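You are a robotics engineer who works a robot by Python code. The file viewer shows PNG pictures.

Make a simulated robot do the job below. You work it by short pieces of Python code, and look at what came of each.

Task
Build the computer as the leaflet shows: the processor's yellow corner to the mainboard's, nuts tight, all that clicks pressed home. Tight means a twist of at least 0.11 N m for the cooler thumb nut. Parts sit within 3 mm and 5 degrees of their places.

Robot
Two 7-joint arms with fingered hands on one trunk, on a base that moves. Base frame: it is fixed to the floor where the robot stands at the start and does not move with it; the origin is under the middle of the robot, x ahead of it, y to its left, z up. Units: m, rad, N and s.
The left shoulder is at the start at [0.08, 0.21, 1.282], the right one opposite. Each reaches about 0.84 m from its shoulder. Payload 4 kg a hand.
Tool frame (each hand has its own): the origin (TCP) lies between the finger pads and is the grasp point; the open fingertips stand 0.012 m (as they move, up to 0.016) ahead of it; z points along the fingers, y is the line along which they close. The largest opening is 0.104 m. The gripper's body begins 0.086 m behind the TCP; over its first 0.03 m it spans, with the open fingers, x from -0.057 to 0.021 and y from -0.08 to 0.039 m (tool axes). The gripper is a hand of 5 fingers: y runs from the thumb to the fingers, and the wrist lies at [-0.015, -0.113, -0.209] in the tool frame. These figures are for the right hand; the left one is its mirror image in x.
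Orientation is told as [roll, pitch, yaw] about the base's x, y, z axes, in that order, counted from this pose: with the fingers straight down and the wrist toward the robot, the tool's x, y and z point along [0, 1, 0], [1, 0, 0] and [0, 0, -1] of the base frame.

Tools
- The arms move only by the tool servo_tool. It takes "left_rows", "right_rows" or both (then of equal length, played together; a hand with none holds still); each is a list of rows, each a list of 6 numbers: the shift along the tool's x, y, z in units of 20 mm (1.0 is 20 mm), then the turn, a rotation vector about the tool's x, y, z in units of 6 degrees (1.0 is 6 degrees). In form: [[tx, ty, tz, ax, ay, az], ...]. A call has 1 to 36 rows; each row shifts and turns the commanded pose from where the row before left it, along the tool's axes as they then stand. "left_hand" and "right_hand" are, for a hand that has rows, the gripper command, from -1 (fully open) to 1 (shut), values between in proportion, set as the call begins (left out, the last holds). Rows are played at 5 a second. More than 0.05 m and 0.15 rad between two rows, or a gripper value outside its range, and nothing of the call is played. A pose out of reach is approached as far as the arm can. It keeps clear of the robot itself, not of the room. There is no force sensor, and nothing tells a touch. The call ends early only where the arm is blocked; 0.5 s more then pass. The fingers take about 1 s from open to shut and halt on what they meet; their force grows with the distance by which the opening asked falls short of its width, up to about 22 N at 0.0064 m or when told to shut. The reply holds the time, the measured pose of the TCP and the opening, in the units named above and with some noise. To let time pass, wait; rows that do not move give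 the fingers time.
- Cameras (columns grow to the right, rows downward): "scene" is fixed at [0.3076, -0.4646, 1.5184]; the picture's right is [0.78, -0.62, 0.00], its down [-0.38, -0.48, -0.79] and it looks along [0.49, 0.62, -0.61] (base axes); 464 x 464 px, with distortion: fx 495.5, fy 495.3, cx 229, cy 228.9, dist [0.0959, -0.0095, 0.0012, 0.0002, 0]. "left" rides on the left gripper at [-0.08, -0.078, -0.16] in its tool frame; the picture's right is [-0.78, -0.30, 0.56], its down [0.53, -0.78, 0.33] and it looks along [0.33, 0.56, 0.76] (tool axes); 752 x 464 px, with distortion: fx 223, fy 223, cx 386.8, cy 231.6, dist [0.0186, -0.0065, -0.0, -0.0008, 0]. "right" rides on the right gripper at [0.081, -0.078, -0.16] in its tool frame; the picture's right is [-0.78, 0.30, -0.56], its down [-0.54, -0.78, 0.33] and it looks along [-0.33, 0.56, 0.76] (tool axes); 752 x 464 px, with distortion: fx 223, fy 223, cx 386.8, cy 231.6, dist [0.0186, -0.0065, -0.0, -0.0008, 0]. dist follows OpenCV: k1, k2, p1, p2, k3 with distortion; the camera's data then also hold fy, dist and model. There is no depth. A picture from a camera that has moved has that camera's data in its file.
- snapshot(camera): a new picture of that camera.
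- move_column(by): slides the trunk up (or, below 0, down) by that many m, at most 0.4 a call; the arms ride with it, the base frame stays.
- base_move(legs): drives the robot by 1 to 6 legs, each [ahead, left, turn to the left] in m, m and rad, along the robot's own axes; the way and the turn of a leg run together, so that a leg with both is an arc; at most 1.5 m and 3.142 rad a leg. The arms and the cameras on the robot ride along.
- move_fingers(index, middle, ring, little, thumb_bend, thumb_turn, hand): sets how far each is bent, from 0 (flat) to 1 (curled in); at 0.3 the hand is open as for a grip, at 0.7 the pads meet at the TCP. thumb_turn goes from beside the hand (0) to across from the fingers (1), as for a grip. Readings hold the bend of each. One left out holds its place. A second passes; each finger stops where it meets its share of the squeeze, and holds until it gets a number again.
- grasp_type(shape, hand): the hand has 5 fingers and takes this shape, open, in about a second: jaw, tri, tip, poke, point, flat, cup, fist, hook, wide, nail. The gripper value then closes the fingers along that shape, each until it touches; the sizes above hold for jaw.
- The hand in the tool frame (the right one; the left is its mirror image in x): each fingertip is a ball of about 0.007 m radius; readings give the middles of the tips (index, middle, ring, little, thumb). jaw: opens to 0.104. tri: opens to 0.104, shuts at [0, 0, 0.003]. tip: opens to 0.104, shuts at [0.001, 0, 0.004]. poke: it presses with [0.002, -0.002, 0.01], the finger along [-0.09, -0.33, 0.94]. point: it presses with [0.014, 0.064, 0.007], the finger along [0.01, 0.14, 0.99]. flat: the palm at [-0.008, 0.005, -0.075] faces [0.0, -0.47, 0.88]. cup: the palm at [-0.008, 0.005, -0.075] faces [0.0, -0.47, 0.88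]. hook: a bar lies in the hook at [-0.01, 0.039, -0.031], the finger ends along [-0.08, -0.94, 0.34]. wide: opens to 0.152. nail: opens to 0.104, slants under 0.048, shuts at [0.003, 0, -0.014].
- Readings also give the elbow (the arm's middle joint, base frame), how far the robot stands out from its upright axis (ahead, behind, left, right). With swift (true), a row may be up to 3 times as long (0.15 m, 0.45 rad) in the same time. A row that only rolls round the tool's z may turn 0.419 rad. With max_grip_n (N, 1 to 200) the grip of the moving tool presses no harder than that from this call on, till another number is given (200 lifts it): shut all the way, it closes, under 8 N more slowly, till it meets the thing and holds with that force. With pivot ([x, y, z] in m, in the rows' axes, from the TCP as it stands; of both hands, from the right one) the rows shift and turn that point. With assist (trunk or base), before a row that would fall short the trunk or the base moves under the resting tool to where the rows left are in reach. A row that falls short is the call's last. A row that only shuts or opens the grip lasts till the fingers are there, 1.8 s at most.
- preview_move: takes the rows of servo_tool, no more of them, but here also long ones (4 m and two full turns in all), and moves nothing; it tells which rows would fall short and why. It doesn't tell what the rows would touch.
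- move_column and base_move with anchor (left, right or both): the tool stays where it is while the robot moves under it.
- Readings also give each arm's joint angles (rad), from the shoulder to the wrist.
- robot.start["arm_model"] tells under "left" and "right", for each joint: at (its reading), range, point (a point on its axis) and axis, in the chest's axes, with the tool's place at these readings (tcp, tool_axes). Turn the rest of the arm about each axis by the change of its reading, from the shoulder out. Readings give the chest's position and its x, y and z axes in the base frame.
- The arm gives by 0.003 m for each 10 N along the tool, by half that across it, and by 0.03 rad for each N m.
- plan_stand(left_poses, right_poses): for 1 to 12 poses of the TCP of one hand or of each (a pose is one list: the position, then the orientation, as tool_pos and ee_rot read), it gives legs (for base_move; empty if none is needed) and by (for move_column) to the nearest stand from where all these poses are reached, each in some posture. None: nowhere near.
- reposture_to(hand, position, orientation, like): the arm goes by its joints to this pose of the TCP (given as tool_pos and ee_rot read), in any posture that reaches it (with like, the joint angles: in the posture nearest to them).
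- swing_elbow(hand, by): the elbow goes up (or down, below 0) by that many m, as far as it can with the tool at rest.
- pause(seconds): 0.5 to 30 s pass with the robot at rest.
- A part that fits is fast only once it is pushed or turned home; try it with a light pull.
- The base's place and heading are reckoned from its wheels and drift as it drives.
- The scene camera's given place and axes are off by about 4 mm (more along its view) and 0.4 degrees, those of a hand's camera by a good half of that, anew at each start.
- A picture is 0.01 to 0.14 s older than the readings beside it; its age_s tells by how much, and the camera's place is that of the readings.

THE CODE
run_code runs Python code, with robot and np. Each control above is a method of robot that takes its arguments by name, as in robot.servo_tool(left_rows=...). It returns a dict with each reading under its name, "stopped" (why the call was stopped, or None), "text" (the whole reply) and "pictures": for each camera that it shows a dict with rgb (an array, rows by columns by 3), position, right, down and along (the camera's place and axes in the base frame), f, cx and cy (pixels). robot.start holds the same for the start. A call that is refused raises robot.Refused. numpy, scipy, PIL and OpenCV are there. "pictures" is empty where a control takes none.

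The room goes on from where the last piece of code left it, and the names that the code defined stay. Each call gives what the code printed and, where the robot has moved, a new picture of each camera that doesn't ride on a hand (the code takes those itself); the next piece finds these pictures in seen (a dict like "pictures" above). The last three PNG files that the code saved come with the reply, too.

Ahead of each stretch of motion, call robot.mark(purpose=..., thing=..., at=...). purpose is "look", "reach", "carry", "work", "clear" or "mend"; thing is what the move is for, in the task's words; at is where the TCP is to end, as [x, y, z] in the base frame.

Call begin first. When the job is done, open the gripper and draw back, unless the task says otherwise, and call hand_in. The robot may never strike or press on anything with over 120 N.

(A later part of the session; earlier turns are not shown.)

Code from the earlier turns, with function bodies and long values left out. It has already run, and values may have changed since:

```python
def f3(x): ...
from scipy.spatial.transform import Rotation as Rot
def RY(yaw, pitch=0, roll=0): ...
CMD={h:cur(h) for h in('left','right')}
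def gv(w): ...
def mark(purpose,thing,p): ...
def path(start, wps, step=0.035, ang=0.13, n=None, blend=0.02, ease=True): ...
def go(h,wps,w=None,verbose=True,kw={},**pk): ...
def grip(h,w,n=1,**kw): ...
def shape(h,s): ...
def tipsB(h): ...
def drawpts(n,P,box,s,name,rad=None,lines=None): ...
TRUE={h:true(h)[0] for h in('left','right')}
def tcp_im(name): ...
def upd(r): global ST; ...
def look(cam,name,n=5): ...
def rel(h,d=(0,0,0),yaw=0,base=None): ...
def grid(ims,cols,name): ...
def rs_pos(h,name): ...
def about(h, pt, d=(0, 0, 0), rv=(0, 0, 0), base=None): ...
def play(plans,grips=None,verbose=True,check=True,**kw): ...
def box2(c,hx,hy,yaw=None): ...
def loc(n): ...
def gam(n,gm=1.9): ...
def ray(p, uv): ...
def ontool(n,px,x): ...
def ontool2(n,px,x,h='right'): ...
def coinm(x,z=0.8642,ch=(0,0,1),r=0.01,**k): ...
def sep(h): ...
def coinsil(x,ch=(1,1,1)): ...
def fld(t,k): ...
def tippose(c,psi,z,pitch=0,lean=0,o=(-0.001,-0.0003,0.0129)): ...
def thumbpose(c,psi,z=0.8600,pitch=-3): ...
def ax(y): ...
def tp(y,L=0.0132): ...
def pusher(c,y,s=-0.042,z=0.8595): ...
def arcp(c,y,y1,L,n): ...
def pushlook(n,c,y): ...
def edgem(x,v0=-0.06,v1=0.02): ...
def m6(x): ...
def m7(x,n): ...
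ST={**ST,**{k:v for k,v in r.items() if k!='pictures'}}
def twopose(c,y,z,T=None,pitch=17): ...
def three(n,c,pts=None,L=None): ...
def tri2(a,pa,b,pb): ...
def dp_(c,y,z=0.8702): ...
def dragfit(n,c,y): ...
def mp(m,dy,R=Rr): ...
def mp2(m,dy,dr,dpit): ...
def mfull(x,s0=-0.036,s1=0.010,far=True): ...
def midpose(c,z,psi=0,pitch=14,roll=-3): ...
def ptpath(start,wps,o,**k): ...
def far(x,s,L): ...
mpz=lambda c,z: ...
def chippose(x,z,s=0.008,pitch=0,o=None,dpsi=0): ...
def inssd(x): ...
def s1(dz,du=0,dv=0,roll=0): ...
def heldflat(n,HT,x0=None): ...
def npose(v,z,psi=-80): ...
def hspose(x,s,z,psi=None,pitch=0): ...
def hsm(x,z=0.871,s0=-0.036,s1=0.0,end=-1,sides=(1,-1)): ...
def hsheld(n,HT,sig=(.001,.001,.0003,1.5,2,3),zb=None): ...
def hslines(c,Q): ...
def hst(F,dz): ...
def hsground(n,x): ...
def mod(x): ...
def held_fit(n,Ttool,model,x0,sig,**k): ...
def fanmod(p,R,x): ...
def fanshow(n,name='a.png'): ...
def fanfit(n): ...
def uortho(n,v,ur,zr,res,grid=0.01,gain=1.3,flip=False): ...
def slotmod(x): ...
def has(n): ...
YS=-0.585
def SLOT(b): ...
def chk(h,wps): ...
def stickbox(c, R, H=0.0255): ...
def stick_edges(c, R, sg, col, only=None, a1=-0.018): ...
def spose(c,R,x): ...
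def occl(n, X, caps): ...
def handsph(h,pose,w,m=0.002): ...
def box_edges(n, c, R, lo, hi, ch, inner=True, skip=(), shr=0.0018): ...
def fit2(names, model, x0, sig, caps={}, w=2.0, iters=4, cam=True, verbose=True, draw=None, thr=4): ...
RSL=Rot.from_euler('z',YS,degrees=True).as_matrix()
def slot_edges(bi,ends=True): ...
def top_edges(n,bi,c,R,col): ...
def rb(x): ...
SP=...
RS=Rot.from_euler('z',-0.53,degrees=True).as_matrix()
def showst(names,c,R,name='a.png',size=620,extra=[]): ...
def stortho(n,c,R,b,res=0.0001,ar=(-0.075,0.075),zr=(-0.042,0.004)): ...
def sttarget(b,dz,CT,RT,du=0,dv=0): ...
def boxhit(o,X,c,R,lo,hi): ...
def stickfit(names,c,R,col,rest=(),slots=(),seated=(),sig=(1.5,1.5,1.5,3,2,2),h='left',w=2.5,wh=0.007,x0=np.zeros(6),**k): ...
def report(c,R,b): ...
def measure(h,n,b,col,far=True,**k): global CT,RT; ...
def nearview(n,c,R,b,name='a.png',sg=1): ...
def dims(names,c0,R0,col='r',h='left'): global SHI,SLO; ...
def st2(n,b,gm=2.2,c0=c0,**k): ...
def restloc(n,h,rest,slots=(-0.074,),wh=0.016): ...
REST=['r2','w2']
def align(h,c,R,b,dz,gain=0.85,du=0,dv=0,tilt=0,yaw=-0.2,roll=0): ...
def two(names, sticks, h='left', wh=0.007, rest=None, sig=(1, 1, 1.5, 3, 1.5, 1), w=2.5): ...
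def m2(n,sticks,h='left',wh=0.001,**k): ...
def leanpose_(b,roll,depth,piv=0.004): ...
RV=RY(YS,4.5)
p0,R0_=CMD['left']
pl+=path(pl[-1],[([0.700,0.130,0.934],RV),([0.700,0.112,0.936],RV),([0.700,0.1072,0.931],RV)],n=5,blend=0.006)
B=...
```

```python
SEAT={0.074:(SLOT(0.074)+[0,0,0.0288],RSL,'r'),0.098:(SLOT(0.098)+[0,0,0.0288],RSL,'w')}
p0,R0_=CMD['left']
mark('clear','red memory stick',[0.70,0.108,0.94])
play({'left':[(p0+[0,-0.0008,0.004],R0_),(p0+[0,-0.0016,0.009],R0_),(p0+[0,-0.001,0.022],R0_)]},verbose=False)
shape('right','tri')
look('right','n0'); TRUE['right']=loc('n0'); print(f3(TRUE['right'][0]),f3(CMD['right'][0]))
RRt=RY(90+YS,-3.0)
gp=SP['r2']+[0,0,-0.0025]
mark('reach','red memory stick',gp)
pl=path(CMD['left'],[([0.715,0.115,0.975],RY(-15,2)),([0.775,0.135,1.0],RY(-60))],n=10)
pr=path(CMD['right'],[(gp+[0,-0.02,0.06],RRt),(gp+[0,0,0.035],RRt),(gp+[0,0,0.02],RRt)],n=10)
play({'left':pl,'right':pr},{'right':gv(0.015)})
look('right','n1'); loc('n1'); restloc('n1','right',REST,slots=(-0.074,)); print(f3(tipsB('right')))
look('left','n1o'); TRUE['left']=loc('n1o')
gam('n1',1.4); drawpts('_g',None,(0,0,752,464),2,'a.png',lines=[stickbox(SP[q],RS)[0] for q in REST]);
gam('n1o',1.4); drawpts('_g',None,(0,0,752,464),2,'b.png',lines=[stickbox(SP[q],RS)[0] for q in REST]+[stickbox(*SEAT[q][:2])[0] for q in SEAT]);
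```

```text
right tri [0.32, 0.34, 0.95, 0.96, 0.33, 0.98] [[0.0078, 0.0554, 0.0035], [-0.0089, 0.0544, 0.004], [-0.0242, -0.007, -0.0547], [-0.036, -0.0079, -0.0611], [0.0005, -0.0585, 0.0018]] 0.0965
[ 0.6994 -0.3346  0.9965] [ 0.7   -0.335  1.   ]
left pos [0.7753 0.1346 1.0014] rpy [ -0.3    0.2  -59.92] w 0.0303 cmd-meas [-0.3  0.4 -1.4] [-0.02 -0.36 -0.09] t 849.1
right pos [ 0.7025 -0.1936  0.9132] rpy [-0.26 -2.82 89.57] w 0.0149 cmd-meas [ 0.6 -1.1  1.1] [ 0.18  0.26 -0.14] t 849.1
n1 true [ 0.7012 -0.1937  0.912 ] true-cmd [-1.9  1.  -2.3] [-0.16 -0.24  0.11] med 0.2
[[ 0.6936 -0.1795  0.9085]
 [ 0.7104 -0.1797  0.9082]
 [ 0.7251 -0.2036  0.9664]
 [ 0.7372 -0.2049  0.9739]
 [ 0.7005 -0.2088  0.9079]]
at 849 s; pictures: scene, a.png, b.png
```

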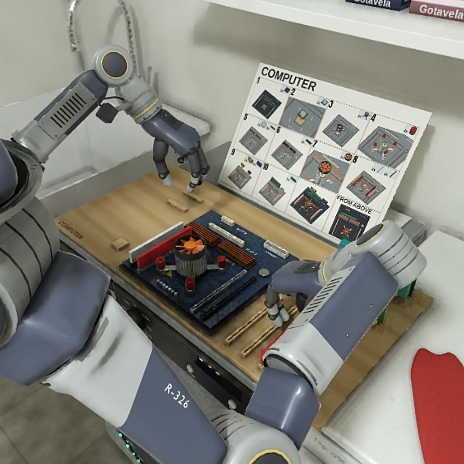

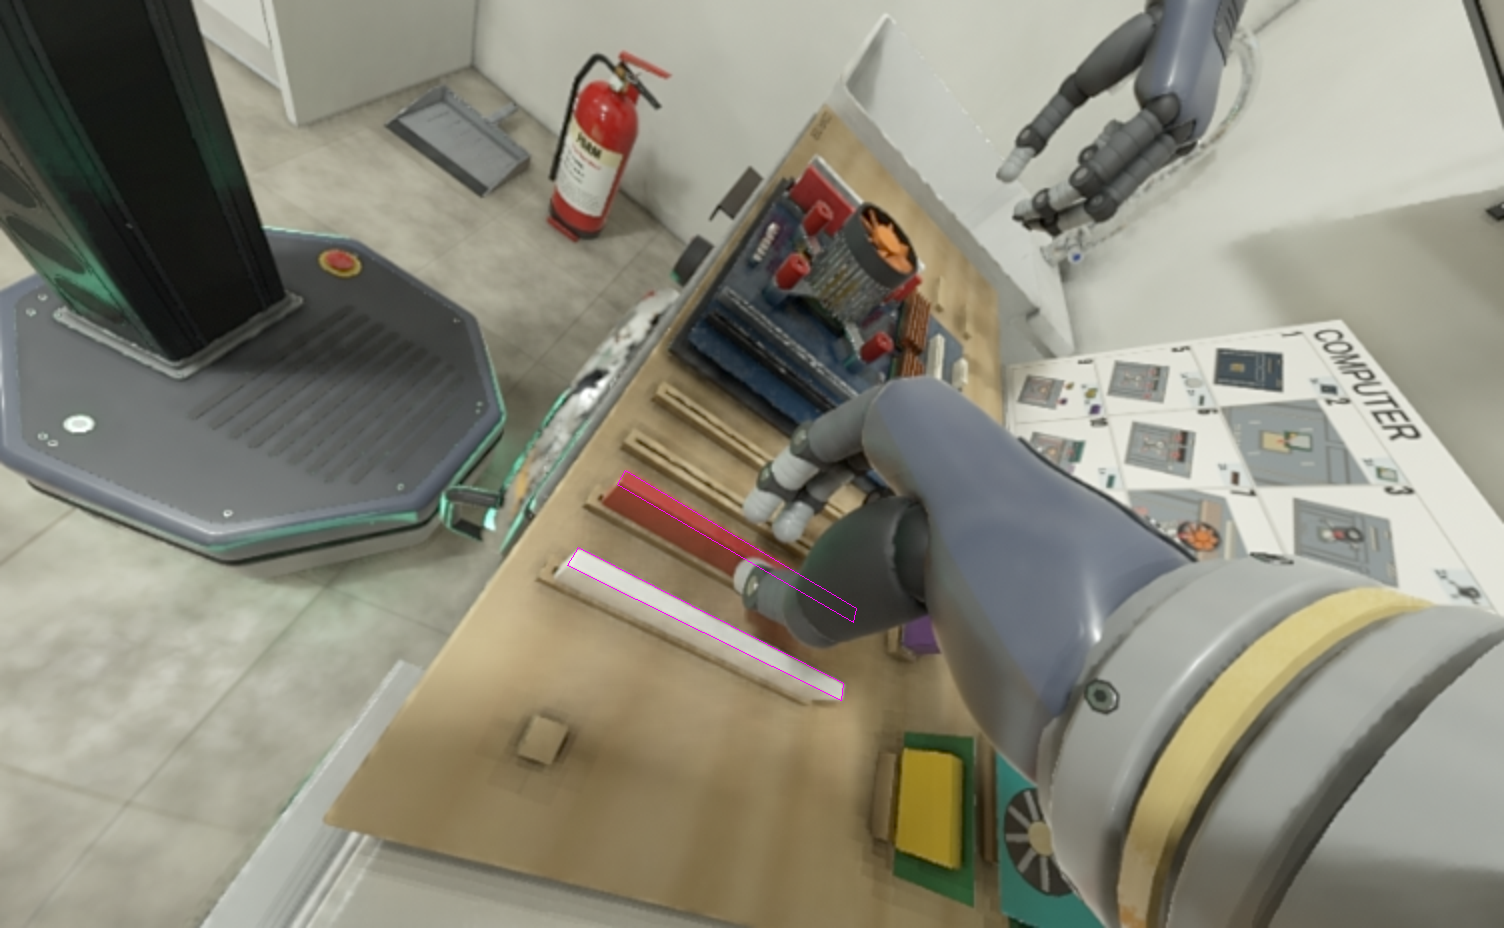

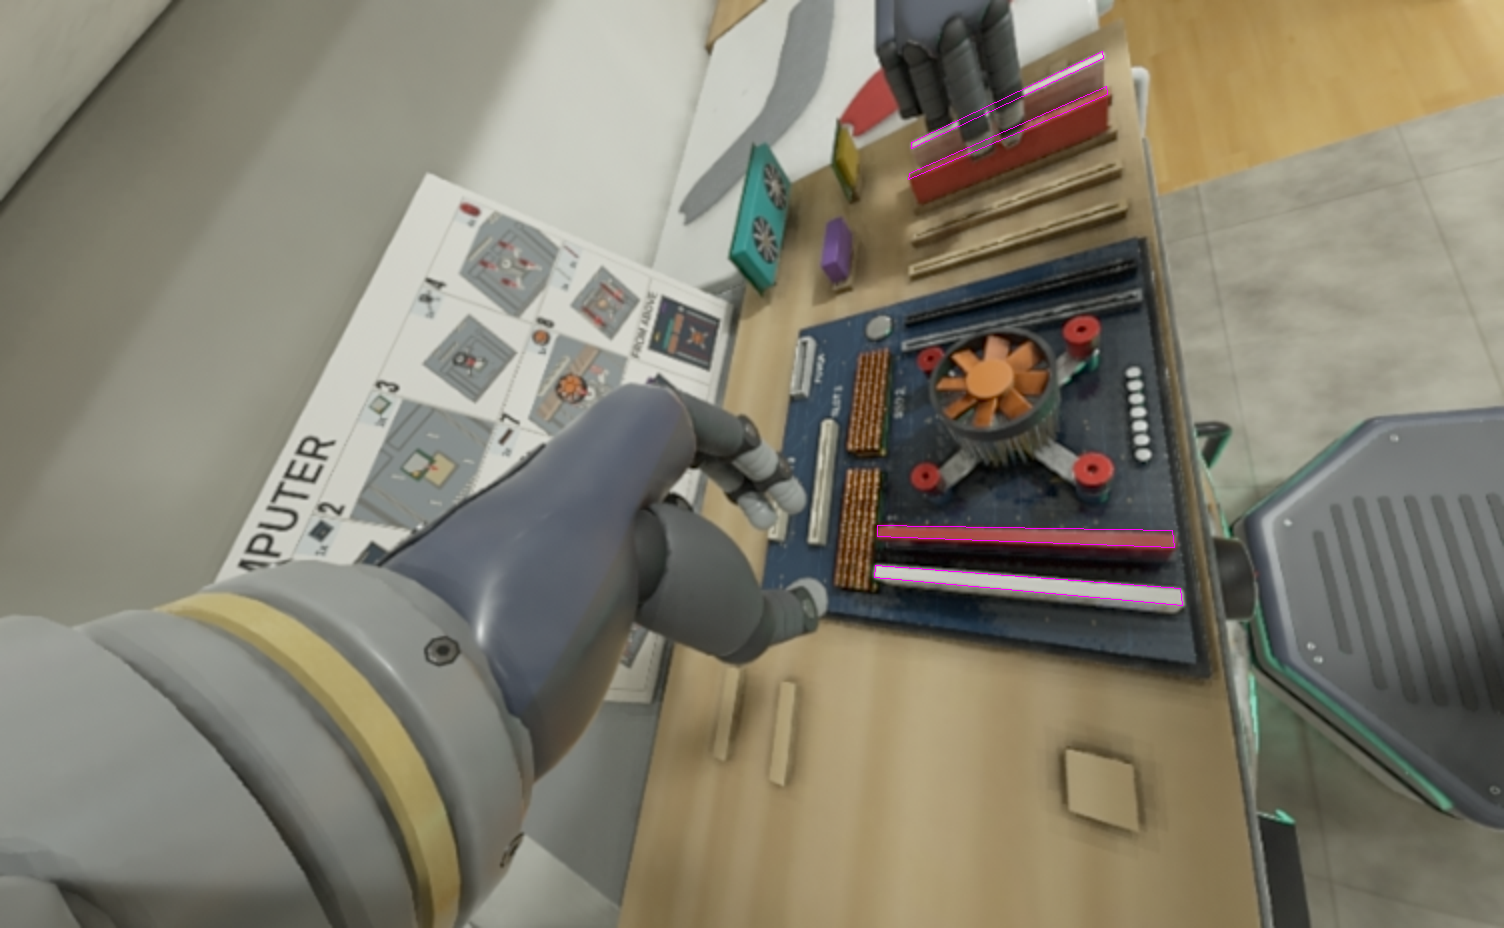

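```python
rs_pos('right','n1')
p0=CMD['right'][0]; d=gp+[0.0002,0,0]-p0
play({'right':[(p0+d*[min(1,1.6*f),min(1,1.6*f),f],CMD['right'][1]) for f in(0.3,0.65,0.92,1.0)]})
grip('right',0.002,n=3,max_grip_n=200)
look('right','n2'); loc('n2'); restloc('n2','right',['w2'],wh=0.007); print(f3(tipsB('right')))
p,Rt=TRUE['right']; CT=Rt.T@(SP['r2']-p); RT=Rt.T@RS; print(f3(CT))
mark('carry','red memory stick',SLOT(-0.074)+[0,0,0.027])
go('right',[rel('right',(0,0.001,0.028))],n=4)
REST=['w2']
c,R=measure('right','n3',-0.074,'r',w=3); print(f3(CT),np.round(Rot.from_matrix(R).as_euler('xyz',degrees=True),2))
showst(['n3','n3o','n3s'],c,R)
```

```text
resync [-1.9  1.  -2.3]
right pos [ 0.7022 -0.1957  0.8932] rpy [ 0.15 -3.25 89.54] w 0.0149 cmd-meas [1.1 1.  1.1] [-0.25 -0.14 -0.14] t 850.2
right pos [ 0.7024 -0.1955  0.8933] rpy [ 7.000e-02 -3.260e+00  8.954e+01] w 0.0022 cmd-meas [0.9 0.8 1. ] [-0.26 -0.07 -0.13] t 851.8
n2 true [ 0.7027 -0.1955  0.8936] true-cmd [-0.6 -0.8 -0.7] [0.22 0.11 0.15] med 0.2
[[ 0.6958 -0.1864  0.8898]
 [ 0.7087 -0.1872  0.89  ]
 [ 0.7275 -0.2071  0.9554]
 [ 0.7398 -0.2078  0.9599]
 [ 0.7018 -0.2032  0.8912]]
[-0.0004  0.001  -0.0032]
right pos [ 0.7027 -0.1951  0.9217] rpy [ 3.000e-02 -3.170e+00  8.948e+01] w 0.0018 cmd-meas [0.6 1.4 0.6] [-0.17 -0.03 -0.06] t 852.9
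fit [-1.13 -1.66  1.1  -0.18  0.8   1.26] sd [0.14 0.12 0.16 0.23 0.12 0.12] {'n3': (429, 0.2), 'n3o': (446, 0.29), 'n3s': (187, 0.19)}
tab near [   0.49 -157.77    6.94] far [   0.45 -154.93    5.3 ] rpy [-0.26  0.71  1.23]
true-cmd [-0.6 -1.4 -0.5] w 0.0018
[ 0.0008 -0.0003 -0.0039] [-0.26  0.71  0.65]
at 853 s; pictures: scene, a.png
```

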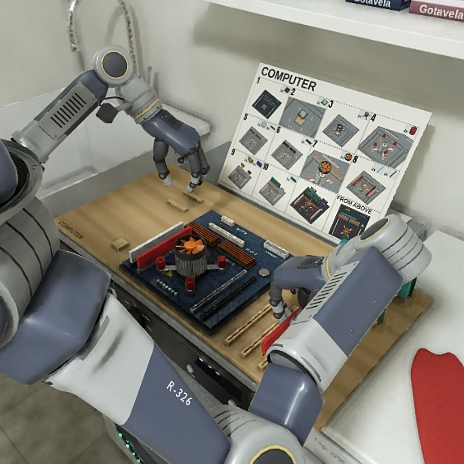

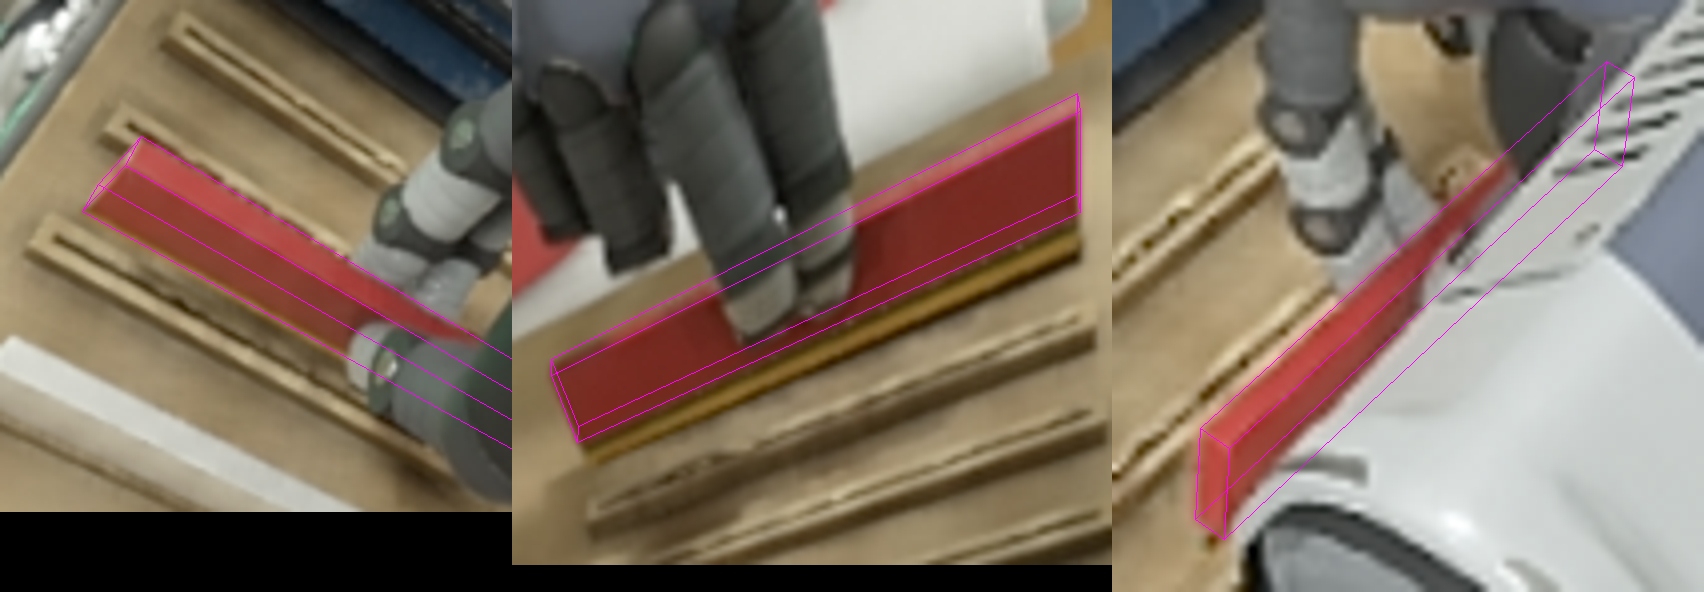

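```python
pT,RTg=sttarget(-0.074,0.003,CT,RT); pT=pT+[0.0005,0.0003,0.0004]; print(f3(pT))
pl=path(CMD['right'],[([0.703,-0.17,0.94],RRt),(pT+[0,-0.02,0.022],RTg),(pT+[0,-0.001,0.012],RTg),(pT,RTg)],blend=0.012)
print([(round(float(p_[1]),3),round(float((p_+R_@CT)[2]-0.036),3)) for p_,R_ in pl])
play({'right':pl})
c,R=measure('right','n4',-0.074,'r',w=2.5)
showst(['n4','n4o','n4s'],c,R,extra=[box2(SLOT(-0.074),0.07,0.0038,YS)])
```

```text
[ 0.7039 -0.0386  0.9191]
[(-0.184, 0.897), (-0.162, 0.908), (-0.129, 0.908), (-0.096, 0.909), (-0.063, 0.908), (-0.042, 0.898), (-0.039, 0.887)]
right pos [ 0.7031 -0.0387  0.9188] rpy [-0.84 -3.38 88.25] w 0.0018 cmd-meas [0.9 0.1 0.3] [-0.05  0.15  0.07] t 854.8
fit [ 0.1   0.2   0.    0.39 -0.2  -3.54] sd [0.13 0.11 0.14 0.22 0.16 0.11] {'n4': (338, 0.19), 'n4o': (444, 0.4), 'n4s': (235, 0.19)}
tab near [0.03 4.63 2.85] far [-0.23 -3.7   3.57] rpy [ 0.47 -0.31 -3.62]
true-cmd [-0.8 -0.4 -0.3] w 0.0018
at 855 s; pictures: scene, a.png
```

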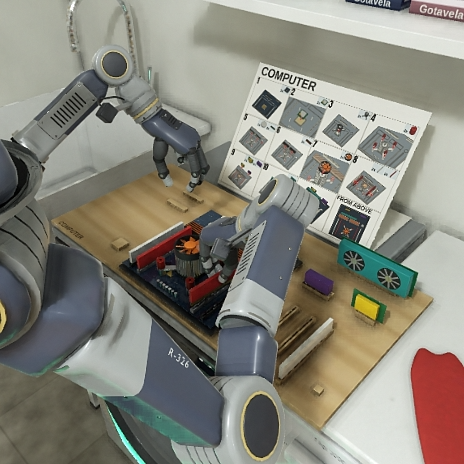

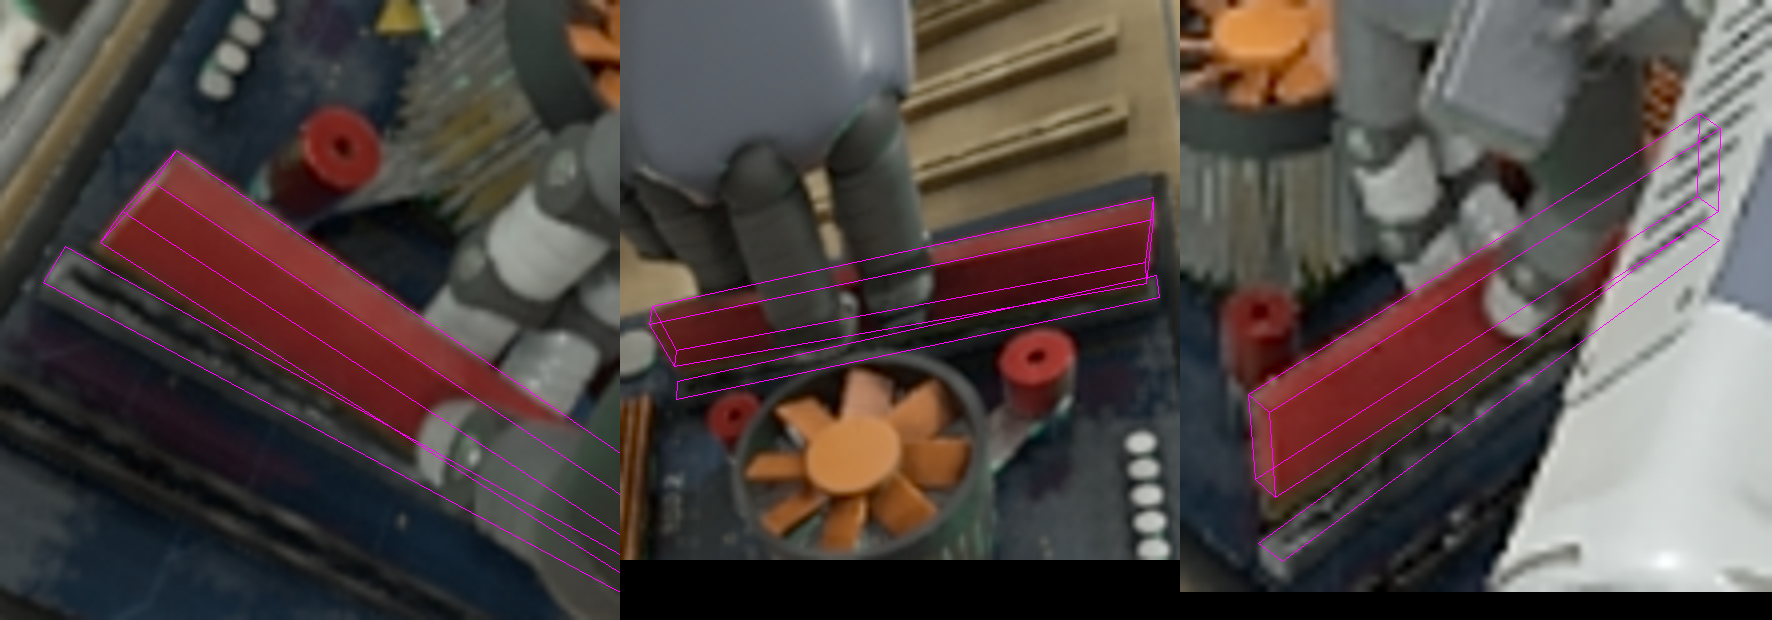

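```python
go('right',[align('right',c,R,-0.074,0.0019,0.92,tilt=-0.7,yaw=0)],n=3)
c,R=measure('right','n5',-0.074,'r',w=2.5)
print({n:[ (int(b),round(float(np.median(fit2.per[n][fit2.M[n][:,0]==b])),2),round(float(np.median(np.abs(fit2.per[n][fit2.M[n][:,0]==b]))),2)) for b in np.unique(fit2.M[n][:,0])] for n in fit2.M})
```

```text
right pos [ 0.7028 -0.0384  0.9165] rpy [-0.99 -3.1  91.75] w 0.0024 cmd-meas [ 1.  -0.3  1.2] [-0.22 -0.04 -0.1 ] t 855.8
fit [ 0.26  0.67 -0.31 -0.71  0.81  3.55] sd [0.12 0.1  0.13 0.22 0.14 0.1 ] {'n5': (261, 0.13), 'n5o': (465, 0.3), 'n5s': (234, 0.11)}
tab near [-0.6  -3.67  1.53] far [-0.84  4.25  0.81] rpy [-0.6   0.31  3.44]
true-cmd [-1.2 -0.4 -0.6] w 0.0024
{'n5': [(0, 0.02, 0.1), (2, -0.1, 0.2), (3, -0.1, 0.2), (4, 0.0, 0.1)], 'n5o': [(0, 0.09, 0.19), (1, 0.1, 0.15), (2, -0.2, 0.6), (3, -0.1, 0.3)], 'n5s': [(0, 0.19, 0.19), (1, -0.01, 0.09), (2, -0.09, 0.1), (3, -0.01, 0.2)]}
at 856 s; pictures: scene
```

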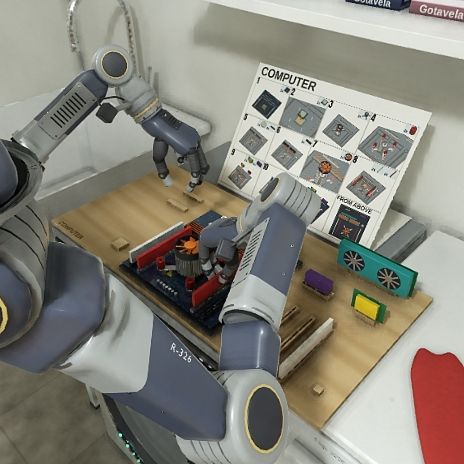

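```python
def quick(h,n,col):
    look(h,n,n=2); p,Rt=tcp_im(n)
    c_,R_=stickfit([n],p+Rt@CT,Rt@RT,col,h=h,sig=(.5,1,.1,1,.1,3),w=4,cam=False,verbose=False,iters=4)
    return np.round(np.degrees(Rot.from_matrix((Rt@RT).T@R_).as_rotvec()),2)
print(ST['right_bend'],quick('right','tmp','r'))
for i in range(3):
    upd(robot.pause(seconds=0.5)); print(ST['t'],ST['right_bend'],ST['right_gripper_width'],quick('right','tmp','r'))
```

```text
[0.69, 0.69, 1.0, 1.0, 0.68, 1.0] [ 0.34 -0.    0.1 ]
856.3 [0.69, 0.69, 1.0, 1.0, 0.68, 1.0] 0.0023 [-0.12 -0.    1.52]
856.8 [0.69, 0.69, 1.0, 1.0, 0.68, 1.0] 0.0018 [-0.09  0.    1.73]
857.3 [0.69, 0.69, 1.0, 1.0, 0.68, 1.0] 0.0018 [-0.16  0.01  1.74]
at 857 s; pictures: scene
```

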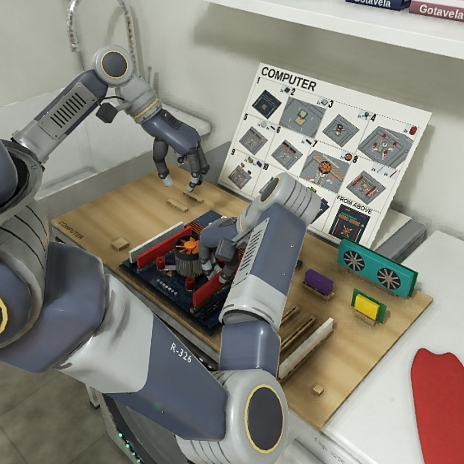

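```python
RT=RT@Rot.from_euler('z',1.7,degrees=True).as_matrix()
c,R=measure('right','n6',-0.074,'r',w=2.5)
go('right',[align('right',c,R,-0.074,0.0019,0.97,tilt=-0.7,yaw=0)],n=4)
c,R=measure('right','n7',-0.074,'r',w=3.5)
```

```text
fit [-0.19 -0.16  0.19 -0.33 -0.03  0.09] sd [0.11 0.1  0.13 0.22 0.13 0.1 ] {'n6': (258, 0.11), 'n6o': (469, 0.3), 'n6s': (234, 0.19)}
tab near [-0.64 -5.96  1.65] far [-1.18  5.95  0.96] rpy [-0.89  0.3   5.18]
true-cmd [-1.2 -0.5 -0.6] w 0.0018
right pos [ 0.704  -0.0401  0.9187] rpy [-2.13 -3.76 86.92] w 0.0021 cmd-meas [ 0.1  0.7 -0.2] [ 0.04  0.18 -0.21] t 858.6
fit [ 0.25  0.34 -0.27 -0.06 -0.36 -1.15] sd [0.13 0.1  0.13 0.22 0.14 0.1 ] {'n7': (294, 0.19), 'n7o': (456, 0.31), 'n7s': (237, 0.19)}
tab near [0.96 0.03 0.44] far [ 0.92 -1.94  3.09] rpy [-0.21 -1.15 -0.86]
true-cmd [-0.8 -1.2 -0.7] w 0.0021
at 859 s; pictures: scene
```

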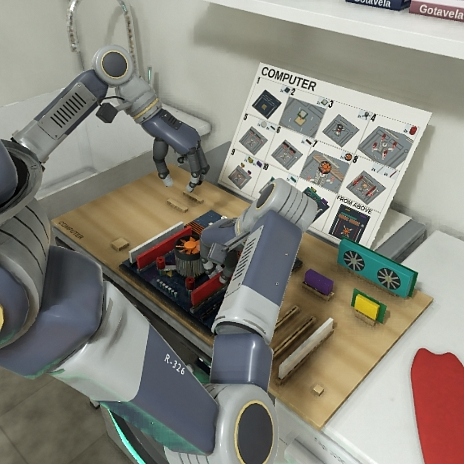

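```python
P1=about('right',(-0.066,0,0),d=(0,0,-0.0017)); P2=about('right',(-0.066,0,0),d=(-0.0005,0,-0.002),rv=(0,0,0.4)); P3=about('right',(-0.066,0,0),d=(-0.0006,0,-0.002),rv=(0,0,0.7))
play({'right':[P1,P2,P3]})
c,R=measure('right','n8',-0.074,'r',w=3)
```

```text
right pos [ 0.7028 -0.0398  0.9157] rpy [-2.15 -3.77 87.39] w 0.0019 cmd-meas [0.8 1.2 0.7] [0.03 0.2  0.01] t 859.5
fit [-0.04 -0.4   0.28  1.6   0.13 -0.09] sd [0.12 0.1  0.13 0.22 0.14 0.1 ] {'n8': (299, 0.12), 'n8o': (456, 0.38), 'n8s': (237, 0.12)}
tab near [-0.17  1.29 -0.19] far [-0.2   0.23  2.17] rpy [ 1.38 -1.03 -0.46]
true-cmd [-1.1 -1.   0.3] w 0.0019
at 860 s; pictures: scene
```

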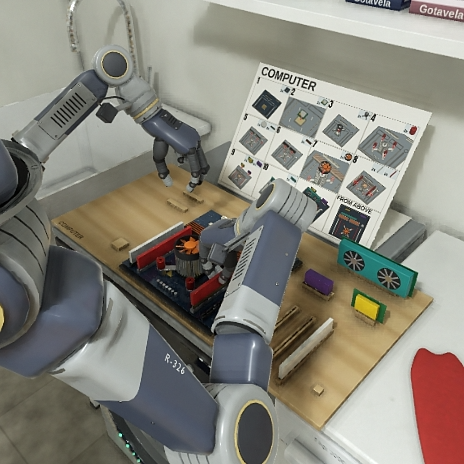

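```python
c0=SLOT(-0.074)+[0,0,0.036]
grid([st2(n,-0.0036,c0=c0,zr=(-0.05,0.008),ar=(-0.075,0.005)) for n in('n7','n8')]+[st2(n,0.0036,c0=c0,zr=(-0.05,0.008),ar=(-0.075,0.005)) for n in('n7o','n8o')],2,'b.png')
for n in('n7','n8'):
    p,Rt=tcp_im(n); print(f3(p))
c2,R2=stickfit(['n8'],c,R,'r',h='right',slots=[-0.074],sig=(.5,1,.1,2,.1,1),w=1.5); report(c2,R2,-0.074)
```

```text
[ 0.7034 -0.0406  0.9177]
[ 0.7024 -0.0396  0.9167]
fit [ 0.01 -0.11  0.    0.31  0.   -0.13] sd [0.17 0.16 0.1  0.24 0.1  0.17] {'n8': (139, 0.12)}
tab near [-0.16  1.52 -0.18] far [-0.19  0.16  2.17] rpy [ 1.7  -1.02 -0.59]
at 860 s; pictures: b.png
```

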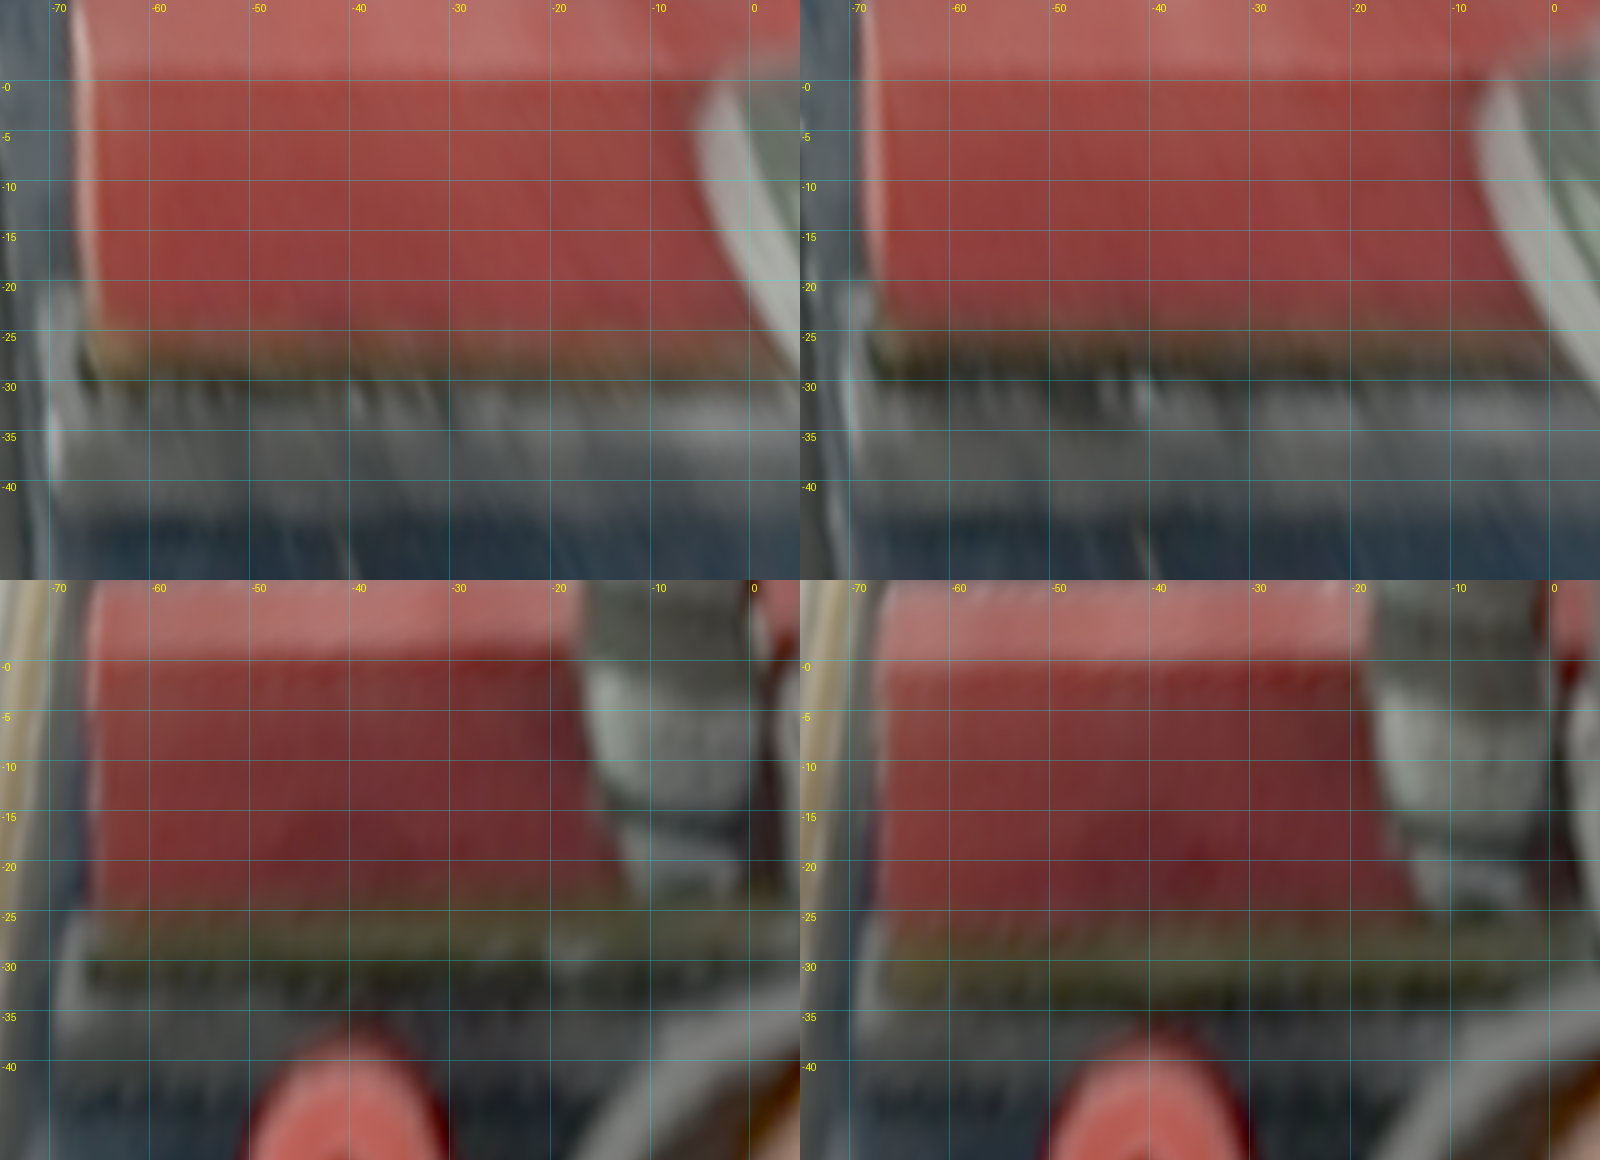

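```python
mk=lambda dv,dz,yw,tl=0: about('right',(0,0,0),d=(0.0003,dv,dz),rv=(0,tl,yw))
play({'right':[mk(-0.0003,0.0005,0.2),mk(-0.0006,0.0003,0.4),mk(-0.0006,-0.001,0.4),mk(-0.0006,-0.0025,0.4,0.2)]})
c,R=measure('right','n9',-0.074,'r',w=3)
grid([st2('n9',-0.0036,c0=c0,zr=(-0.05,0.008),ar=(-0.075,0.005)),st2('n9o',0.0036,c0=c0,zr=(-0.05,0.008),ar=(-0.075,0.005))],2,'b.png')
```

```text
right pos [ 0.7028 -0.0401  0.9146] rpy [-2.04 -3.9  87.92] w 0.0019 cmd-meas [ 1.1  0.9 -0.7] [-0.1   0.3  -0.12] t 860.7
fit [ 0.    0.05  0.18  0.49 -0.08 -0.33] sd [0.12 0.1  0.13 0.22 0.13 0.1 ] {'n9': (291, 0.18), 'n9o': (457, 0.3), 'n9s': (237, 0.18)}
tab near [-0.05  1.01 -1.52] far [-0.08  0.44  1.02] rpy [ 2.01 -1.1  -0.25]
true-cmd [-1.4 -0.7  1.3] w 0.0019
at 861 s; pictures: scene, b.png
```

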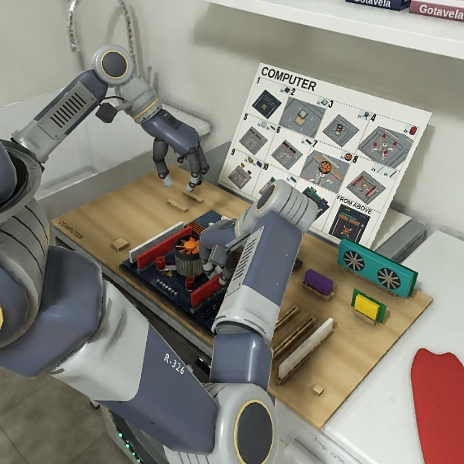

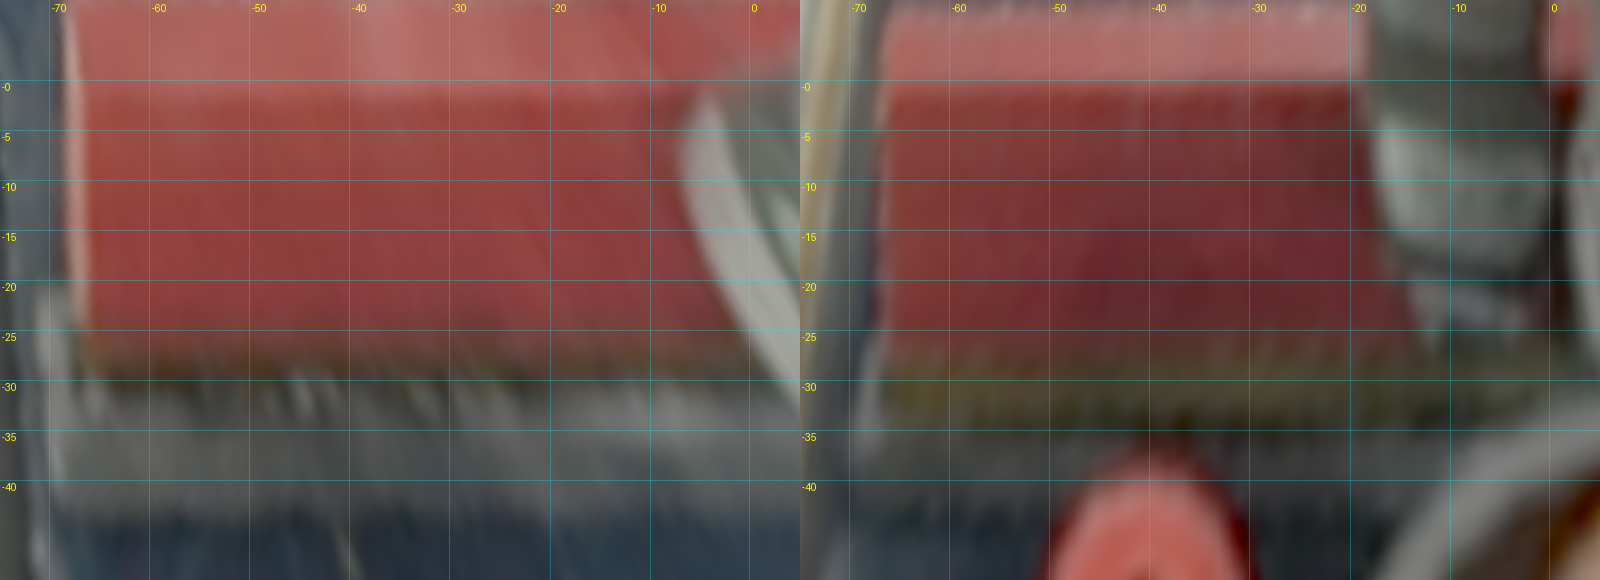

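```python
mark('work','red memory stick',SLOT(-0.074)+[0,0,0.024])
play({'right':[about('right',(0,0,0),d=(0.0008*min(1,2*f),0.0004*min(1,2*f),-0.0105*f),rv=(0,1.1*min(1,2*f),0)) for f in(0.12,0.3,0.55,0.8,1.0)]},{'right':1.0},max_grip_n=200)
c,R=measure('right','n10',-0.074,'r',w=3); print(f3(CT))
```

```text
right pos [ 0.7038 -0.0399  0.9112] rpy [-0.81 -4.18 87.74] w 0.0026 cmd-meas [ 0.8  1.1 -7.8] [-0.43  0.18 -0.02] t 862.1
fit [-0.31  0.08  1.1  -1.61 -0.83  0.13] sd [0.13 0.1  0.13 0.21 0.13 0.1 ] {'n10': (283, 0.18), 'n10o': (443, 0.3), 'n10s': (240, 0.16)}
tab near [-0.15  0.78 -4.18] far [-0.15  0.36 -2.77] rpy [ 0.76 -0.62 -0.18]
true-cmd [-1.6 -0.3  7.5] w 0.0026
[ 0.001   0.0001 -0.0051]
at 862 s; pictures: scene
```

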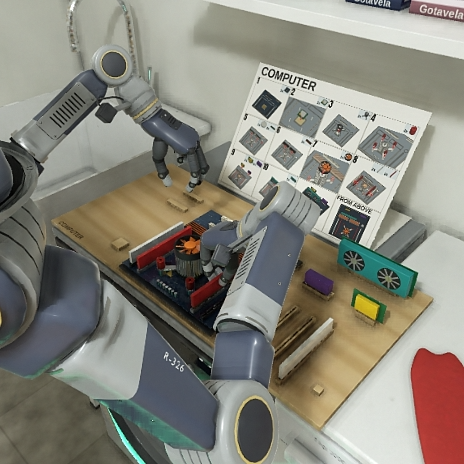

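```python
play({'right':[about('right',(0,0,0),d=(0.0005*f,0.0003*f,-0.009*f),rv=(0,0.6*f,0)) for f in(0.25,0.55,0.85,1.0)]})
c,R=measure('right','n11',-0.074,'r',w=3); print(f3(CT))
```

```text
right pos [ 0.7042 -0.0392  0.9067] rpy [-0.63 -4.18 87.8 ] w 0.0034 cmd-meas [  0.9   0.7 -12.3] [-0.44  0.6  -0.09] t 863.1
fit [ 0.19  0.07  0.62 -0.33  0.47 -0.08] sd [0.12 0.1  0.14 0.21 0.14 0.1 ] {'n11': (264, 0.11), 'n11o': (427, 0.31), 'n11s': (239, 0.11)}
tab near [-0.08  0.84 -7.04] far [-0.08  0.29 -7.06] rpy [ 0.39  0.01 -0.24]
true-cmd [-1.8 -0.4 12.4] w 0.0034
[ 0.0009  0.0002 -0.0057]
at 863 s; pictures: scene
```

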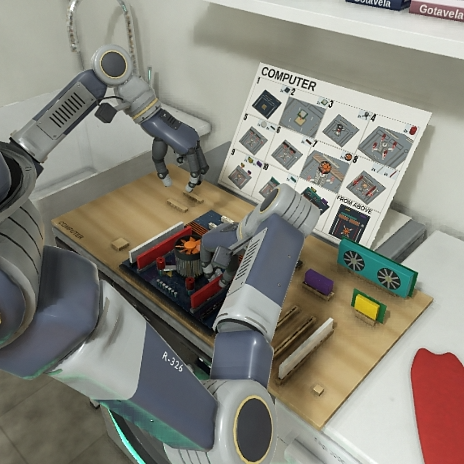

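```python
p0,R0_=CMD['right']; lag=TRUE['right'][0][2]-p0[2]
play({'right':[(p0+[-0.0005,-0.0002,d],R0_) for d in(lag*0.5,lag+0.0005)]},verbose=False)
play({'right':[rel('right',(0,0,d)) for d in(0.001,0.0025,0.004)]},{'right':1.0},max_grip_n=4)
look('right','n12'); p,Rt=loc('n12'); CT=Rt.T@(c-p); RT=Rt.T@R
c,R=measure('right','n12',-0.074,'r',w=2.0); print(f3(CT),f3(c))
```

```text
right pos [ 0.7037 -0.0396  0.9105] rpy [-0.26 -3.85 87.73] w 0.0028 cmd-meas [0.9 0.9 0.8] [-0.13  0.21 -0.05] t 864.9
fit [-0.06 -0.57  0.12  0.96  0.    0.03] sd [0.12 0.1  0.14 0.21 0.13 0.1 ] {'n12': (264, 0.14), 'n12o': (450, 0.3), 'n12s': (238, 0.11)}
tab near [-0.13  0.84 -6.92] far [-0.13  0.36 -6.95] rpy [ 1.35  0.01 -0.21]
true-cmd [-1.4 -0.6 -1.9] w 0.0028
[ 0.0008 -0.0002 -0.0032] [ 0.7024 -0.0397  0.9126]
at 865 s; pictures: scene
```

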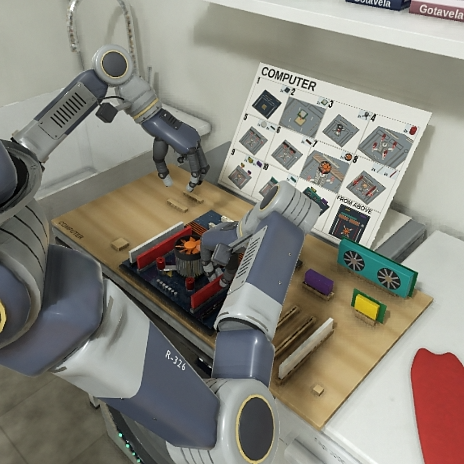

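```python
SEAT[-0.074]=(SLOT(-0.074)+[0,-0.0002,0.029],RSL,'r')
p0,R0_=CMD['right']
mark('clear','red memory stick',p0+[0,0,0.03])
play({'right':[(p0,R0_),(p0+[0,0,0.001],R0_),(p0+[0,0,0.012],R0_)]},{'right':gv(0.016)},max_grip_n=200,verbose=False)
gp=SP['w2']+[0.0008,0.0008,0.0008]
mark('reach','white memory stick',gp)
go('right',[([0.704,-0.045,0.945],RRt),([0.7035,-0.12,0.95],RRt),(gp+[0,0.004,0.036],RRt),(gp+[0,0,0.016],RRt)],blend=0.015)
look('right','o0'); loc('o0'); restloc('o0','right',['w2'],slots=()); print(f3(tipsB('right')))
gam('o0',1.4); drawpts('_g',None,(230,170,480,420),4,'a.png',lines=[stickbox(SP[q],RS)[0] for q in REST]);
```

```text
right pos [ 0.7032 -0.2318  0.9124] rpy [-0.1  -3.27 89.68] w 0.0161 cmd-meas [0.4 1.8 1.2] [-0.26  0.1  -0.26] t 869.2
o0 true [ 0.7028 -0.231   0.9128] true-cmd [-0.8 -1.  -0.8] [ 0.27 -0.09  0.34] med 0.09
[[ 0.6942 -0.2158  0.9094]
 [ 0.7123 -0.2154  0.9106]
 [ 0.728  -0.2413  0.9678]
 [ 0.7389 -0.2441  0.9745]
 [ 0.703  -0.2469  0.9087]]
at 869 s; pictures: scene, a.png
```

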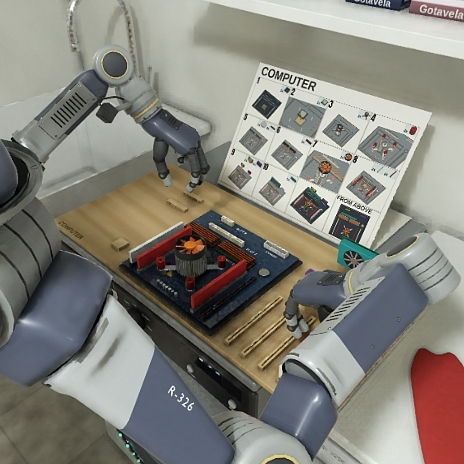

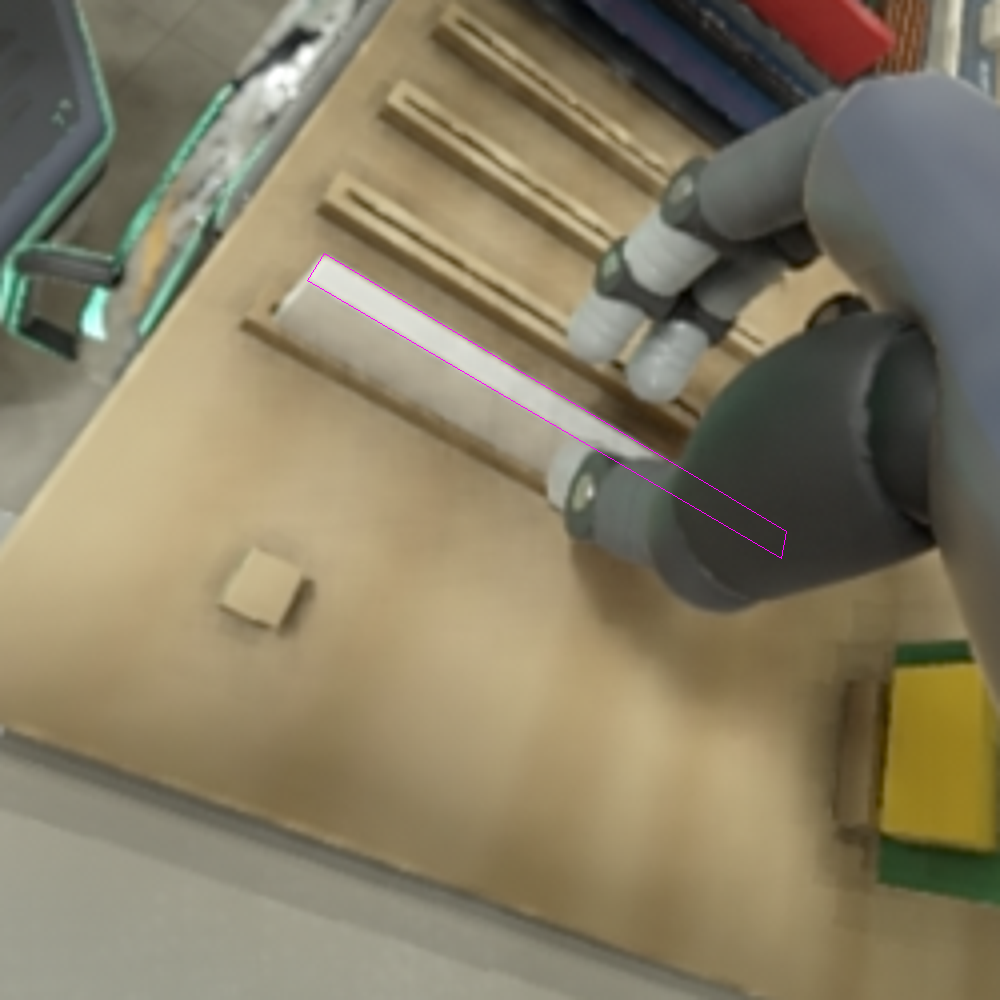

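```python
play({'right':[rel('right',(0.0002,0.0002,-d)) for d in(0.005,0.011,0.015,0.0157)]})
grip('right',0.002,n=3,max_grip_n=200)
look('right','o1'); loc('o1'); TRUE['right']=tcp_im('o1'); print(f3(TRUE['right'][0]))
p,Rt=TRUE['right']; CT=Rt.T@(SP['w2']-p); RT=Rt.T@RS; print(f3(CT))
mark('carry','white memory stick',SLOT(-0.098)+[0,0,0.033])
go('right',[rel('right',(0,0.001,0.028))],n=4)
REST=[]
c,R=measure('right','o2',-0.098,'w',w=3); print(f3(CT),np.round(Rot.from_matrix(R).as_euler('xyz',degrees=True),2))
showst(['o2','o2o','o2s'],c,R)
```

```text
right pos [ 0.7033 -0.2303  0.8982] rpy [-0.11 -3.23 89.7 ] w 0.0161 cmd-meas [ 0.5  0.5 -0.3] [-0.23  0.11 -0.28] t 870.3
right pos [ 0.7033 -0.2302  0.8982] rpy [-0.12 -3.23 89.69] w 0.0019 cmd-meas [ 0.5  0.4 -0.3] [-0.23  0.12 -0.27] t 871.8
[ 0.7043 -0.2304  0.8978]
[ 0.0015 -0.0004  0.001 ]
right pos [ 0.7035 -0.23    0.9259] rpy [-0.14 -3.17 89.67] w 0.0017 cmd-meas [0.3 1.2 0. ] [-0.17  0.14 -0.25] t 873.1
fit [ 0.87  1.26  1.41 -0.23 -0.05 -2.19] sd [0.21 0.13 0.15 0.22 0.1  0.11] {'o2': (272, 0.18), 'o2o': (572, 0.2), 'o2s': (251, 0.11)}
tab near [   3.21 -163.33    6.53] far [   3.12 -168.29    6.79] rpy [-0.24 -0.11 -2.15]
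true-cmd [ 0.3 -1.4  0.6] w 0.0017
[0.0004 0.0011 0.0004] [-0.24 -0.11 -2.73]
at 873 s; pictures: scene, a.png
```

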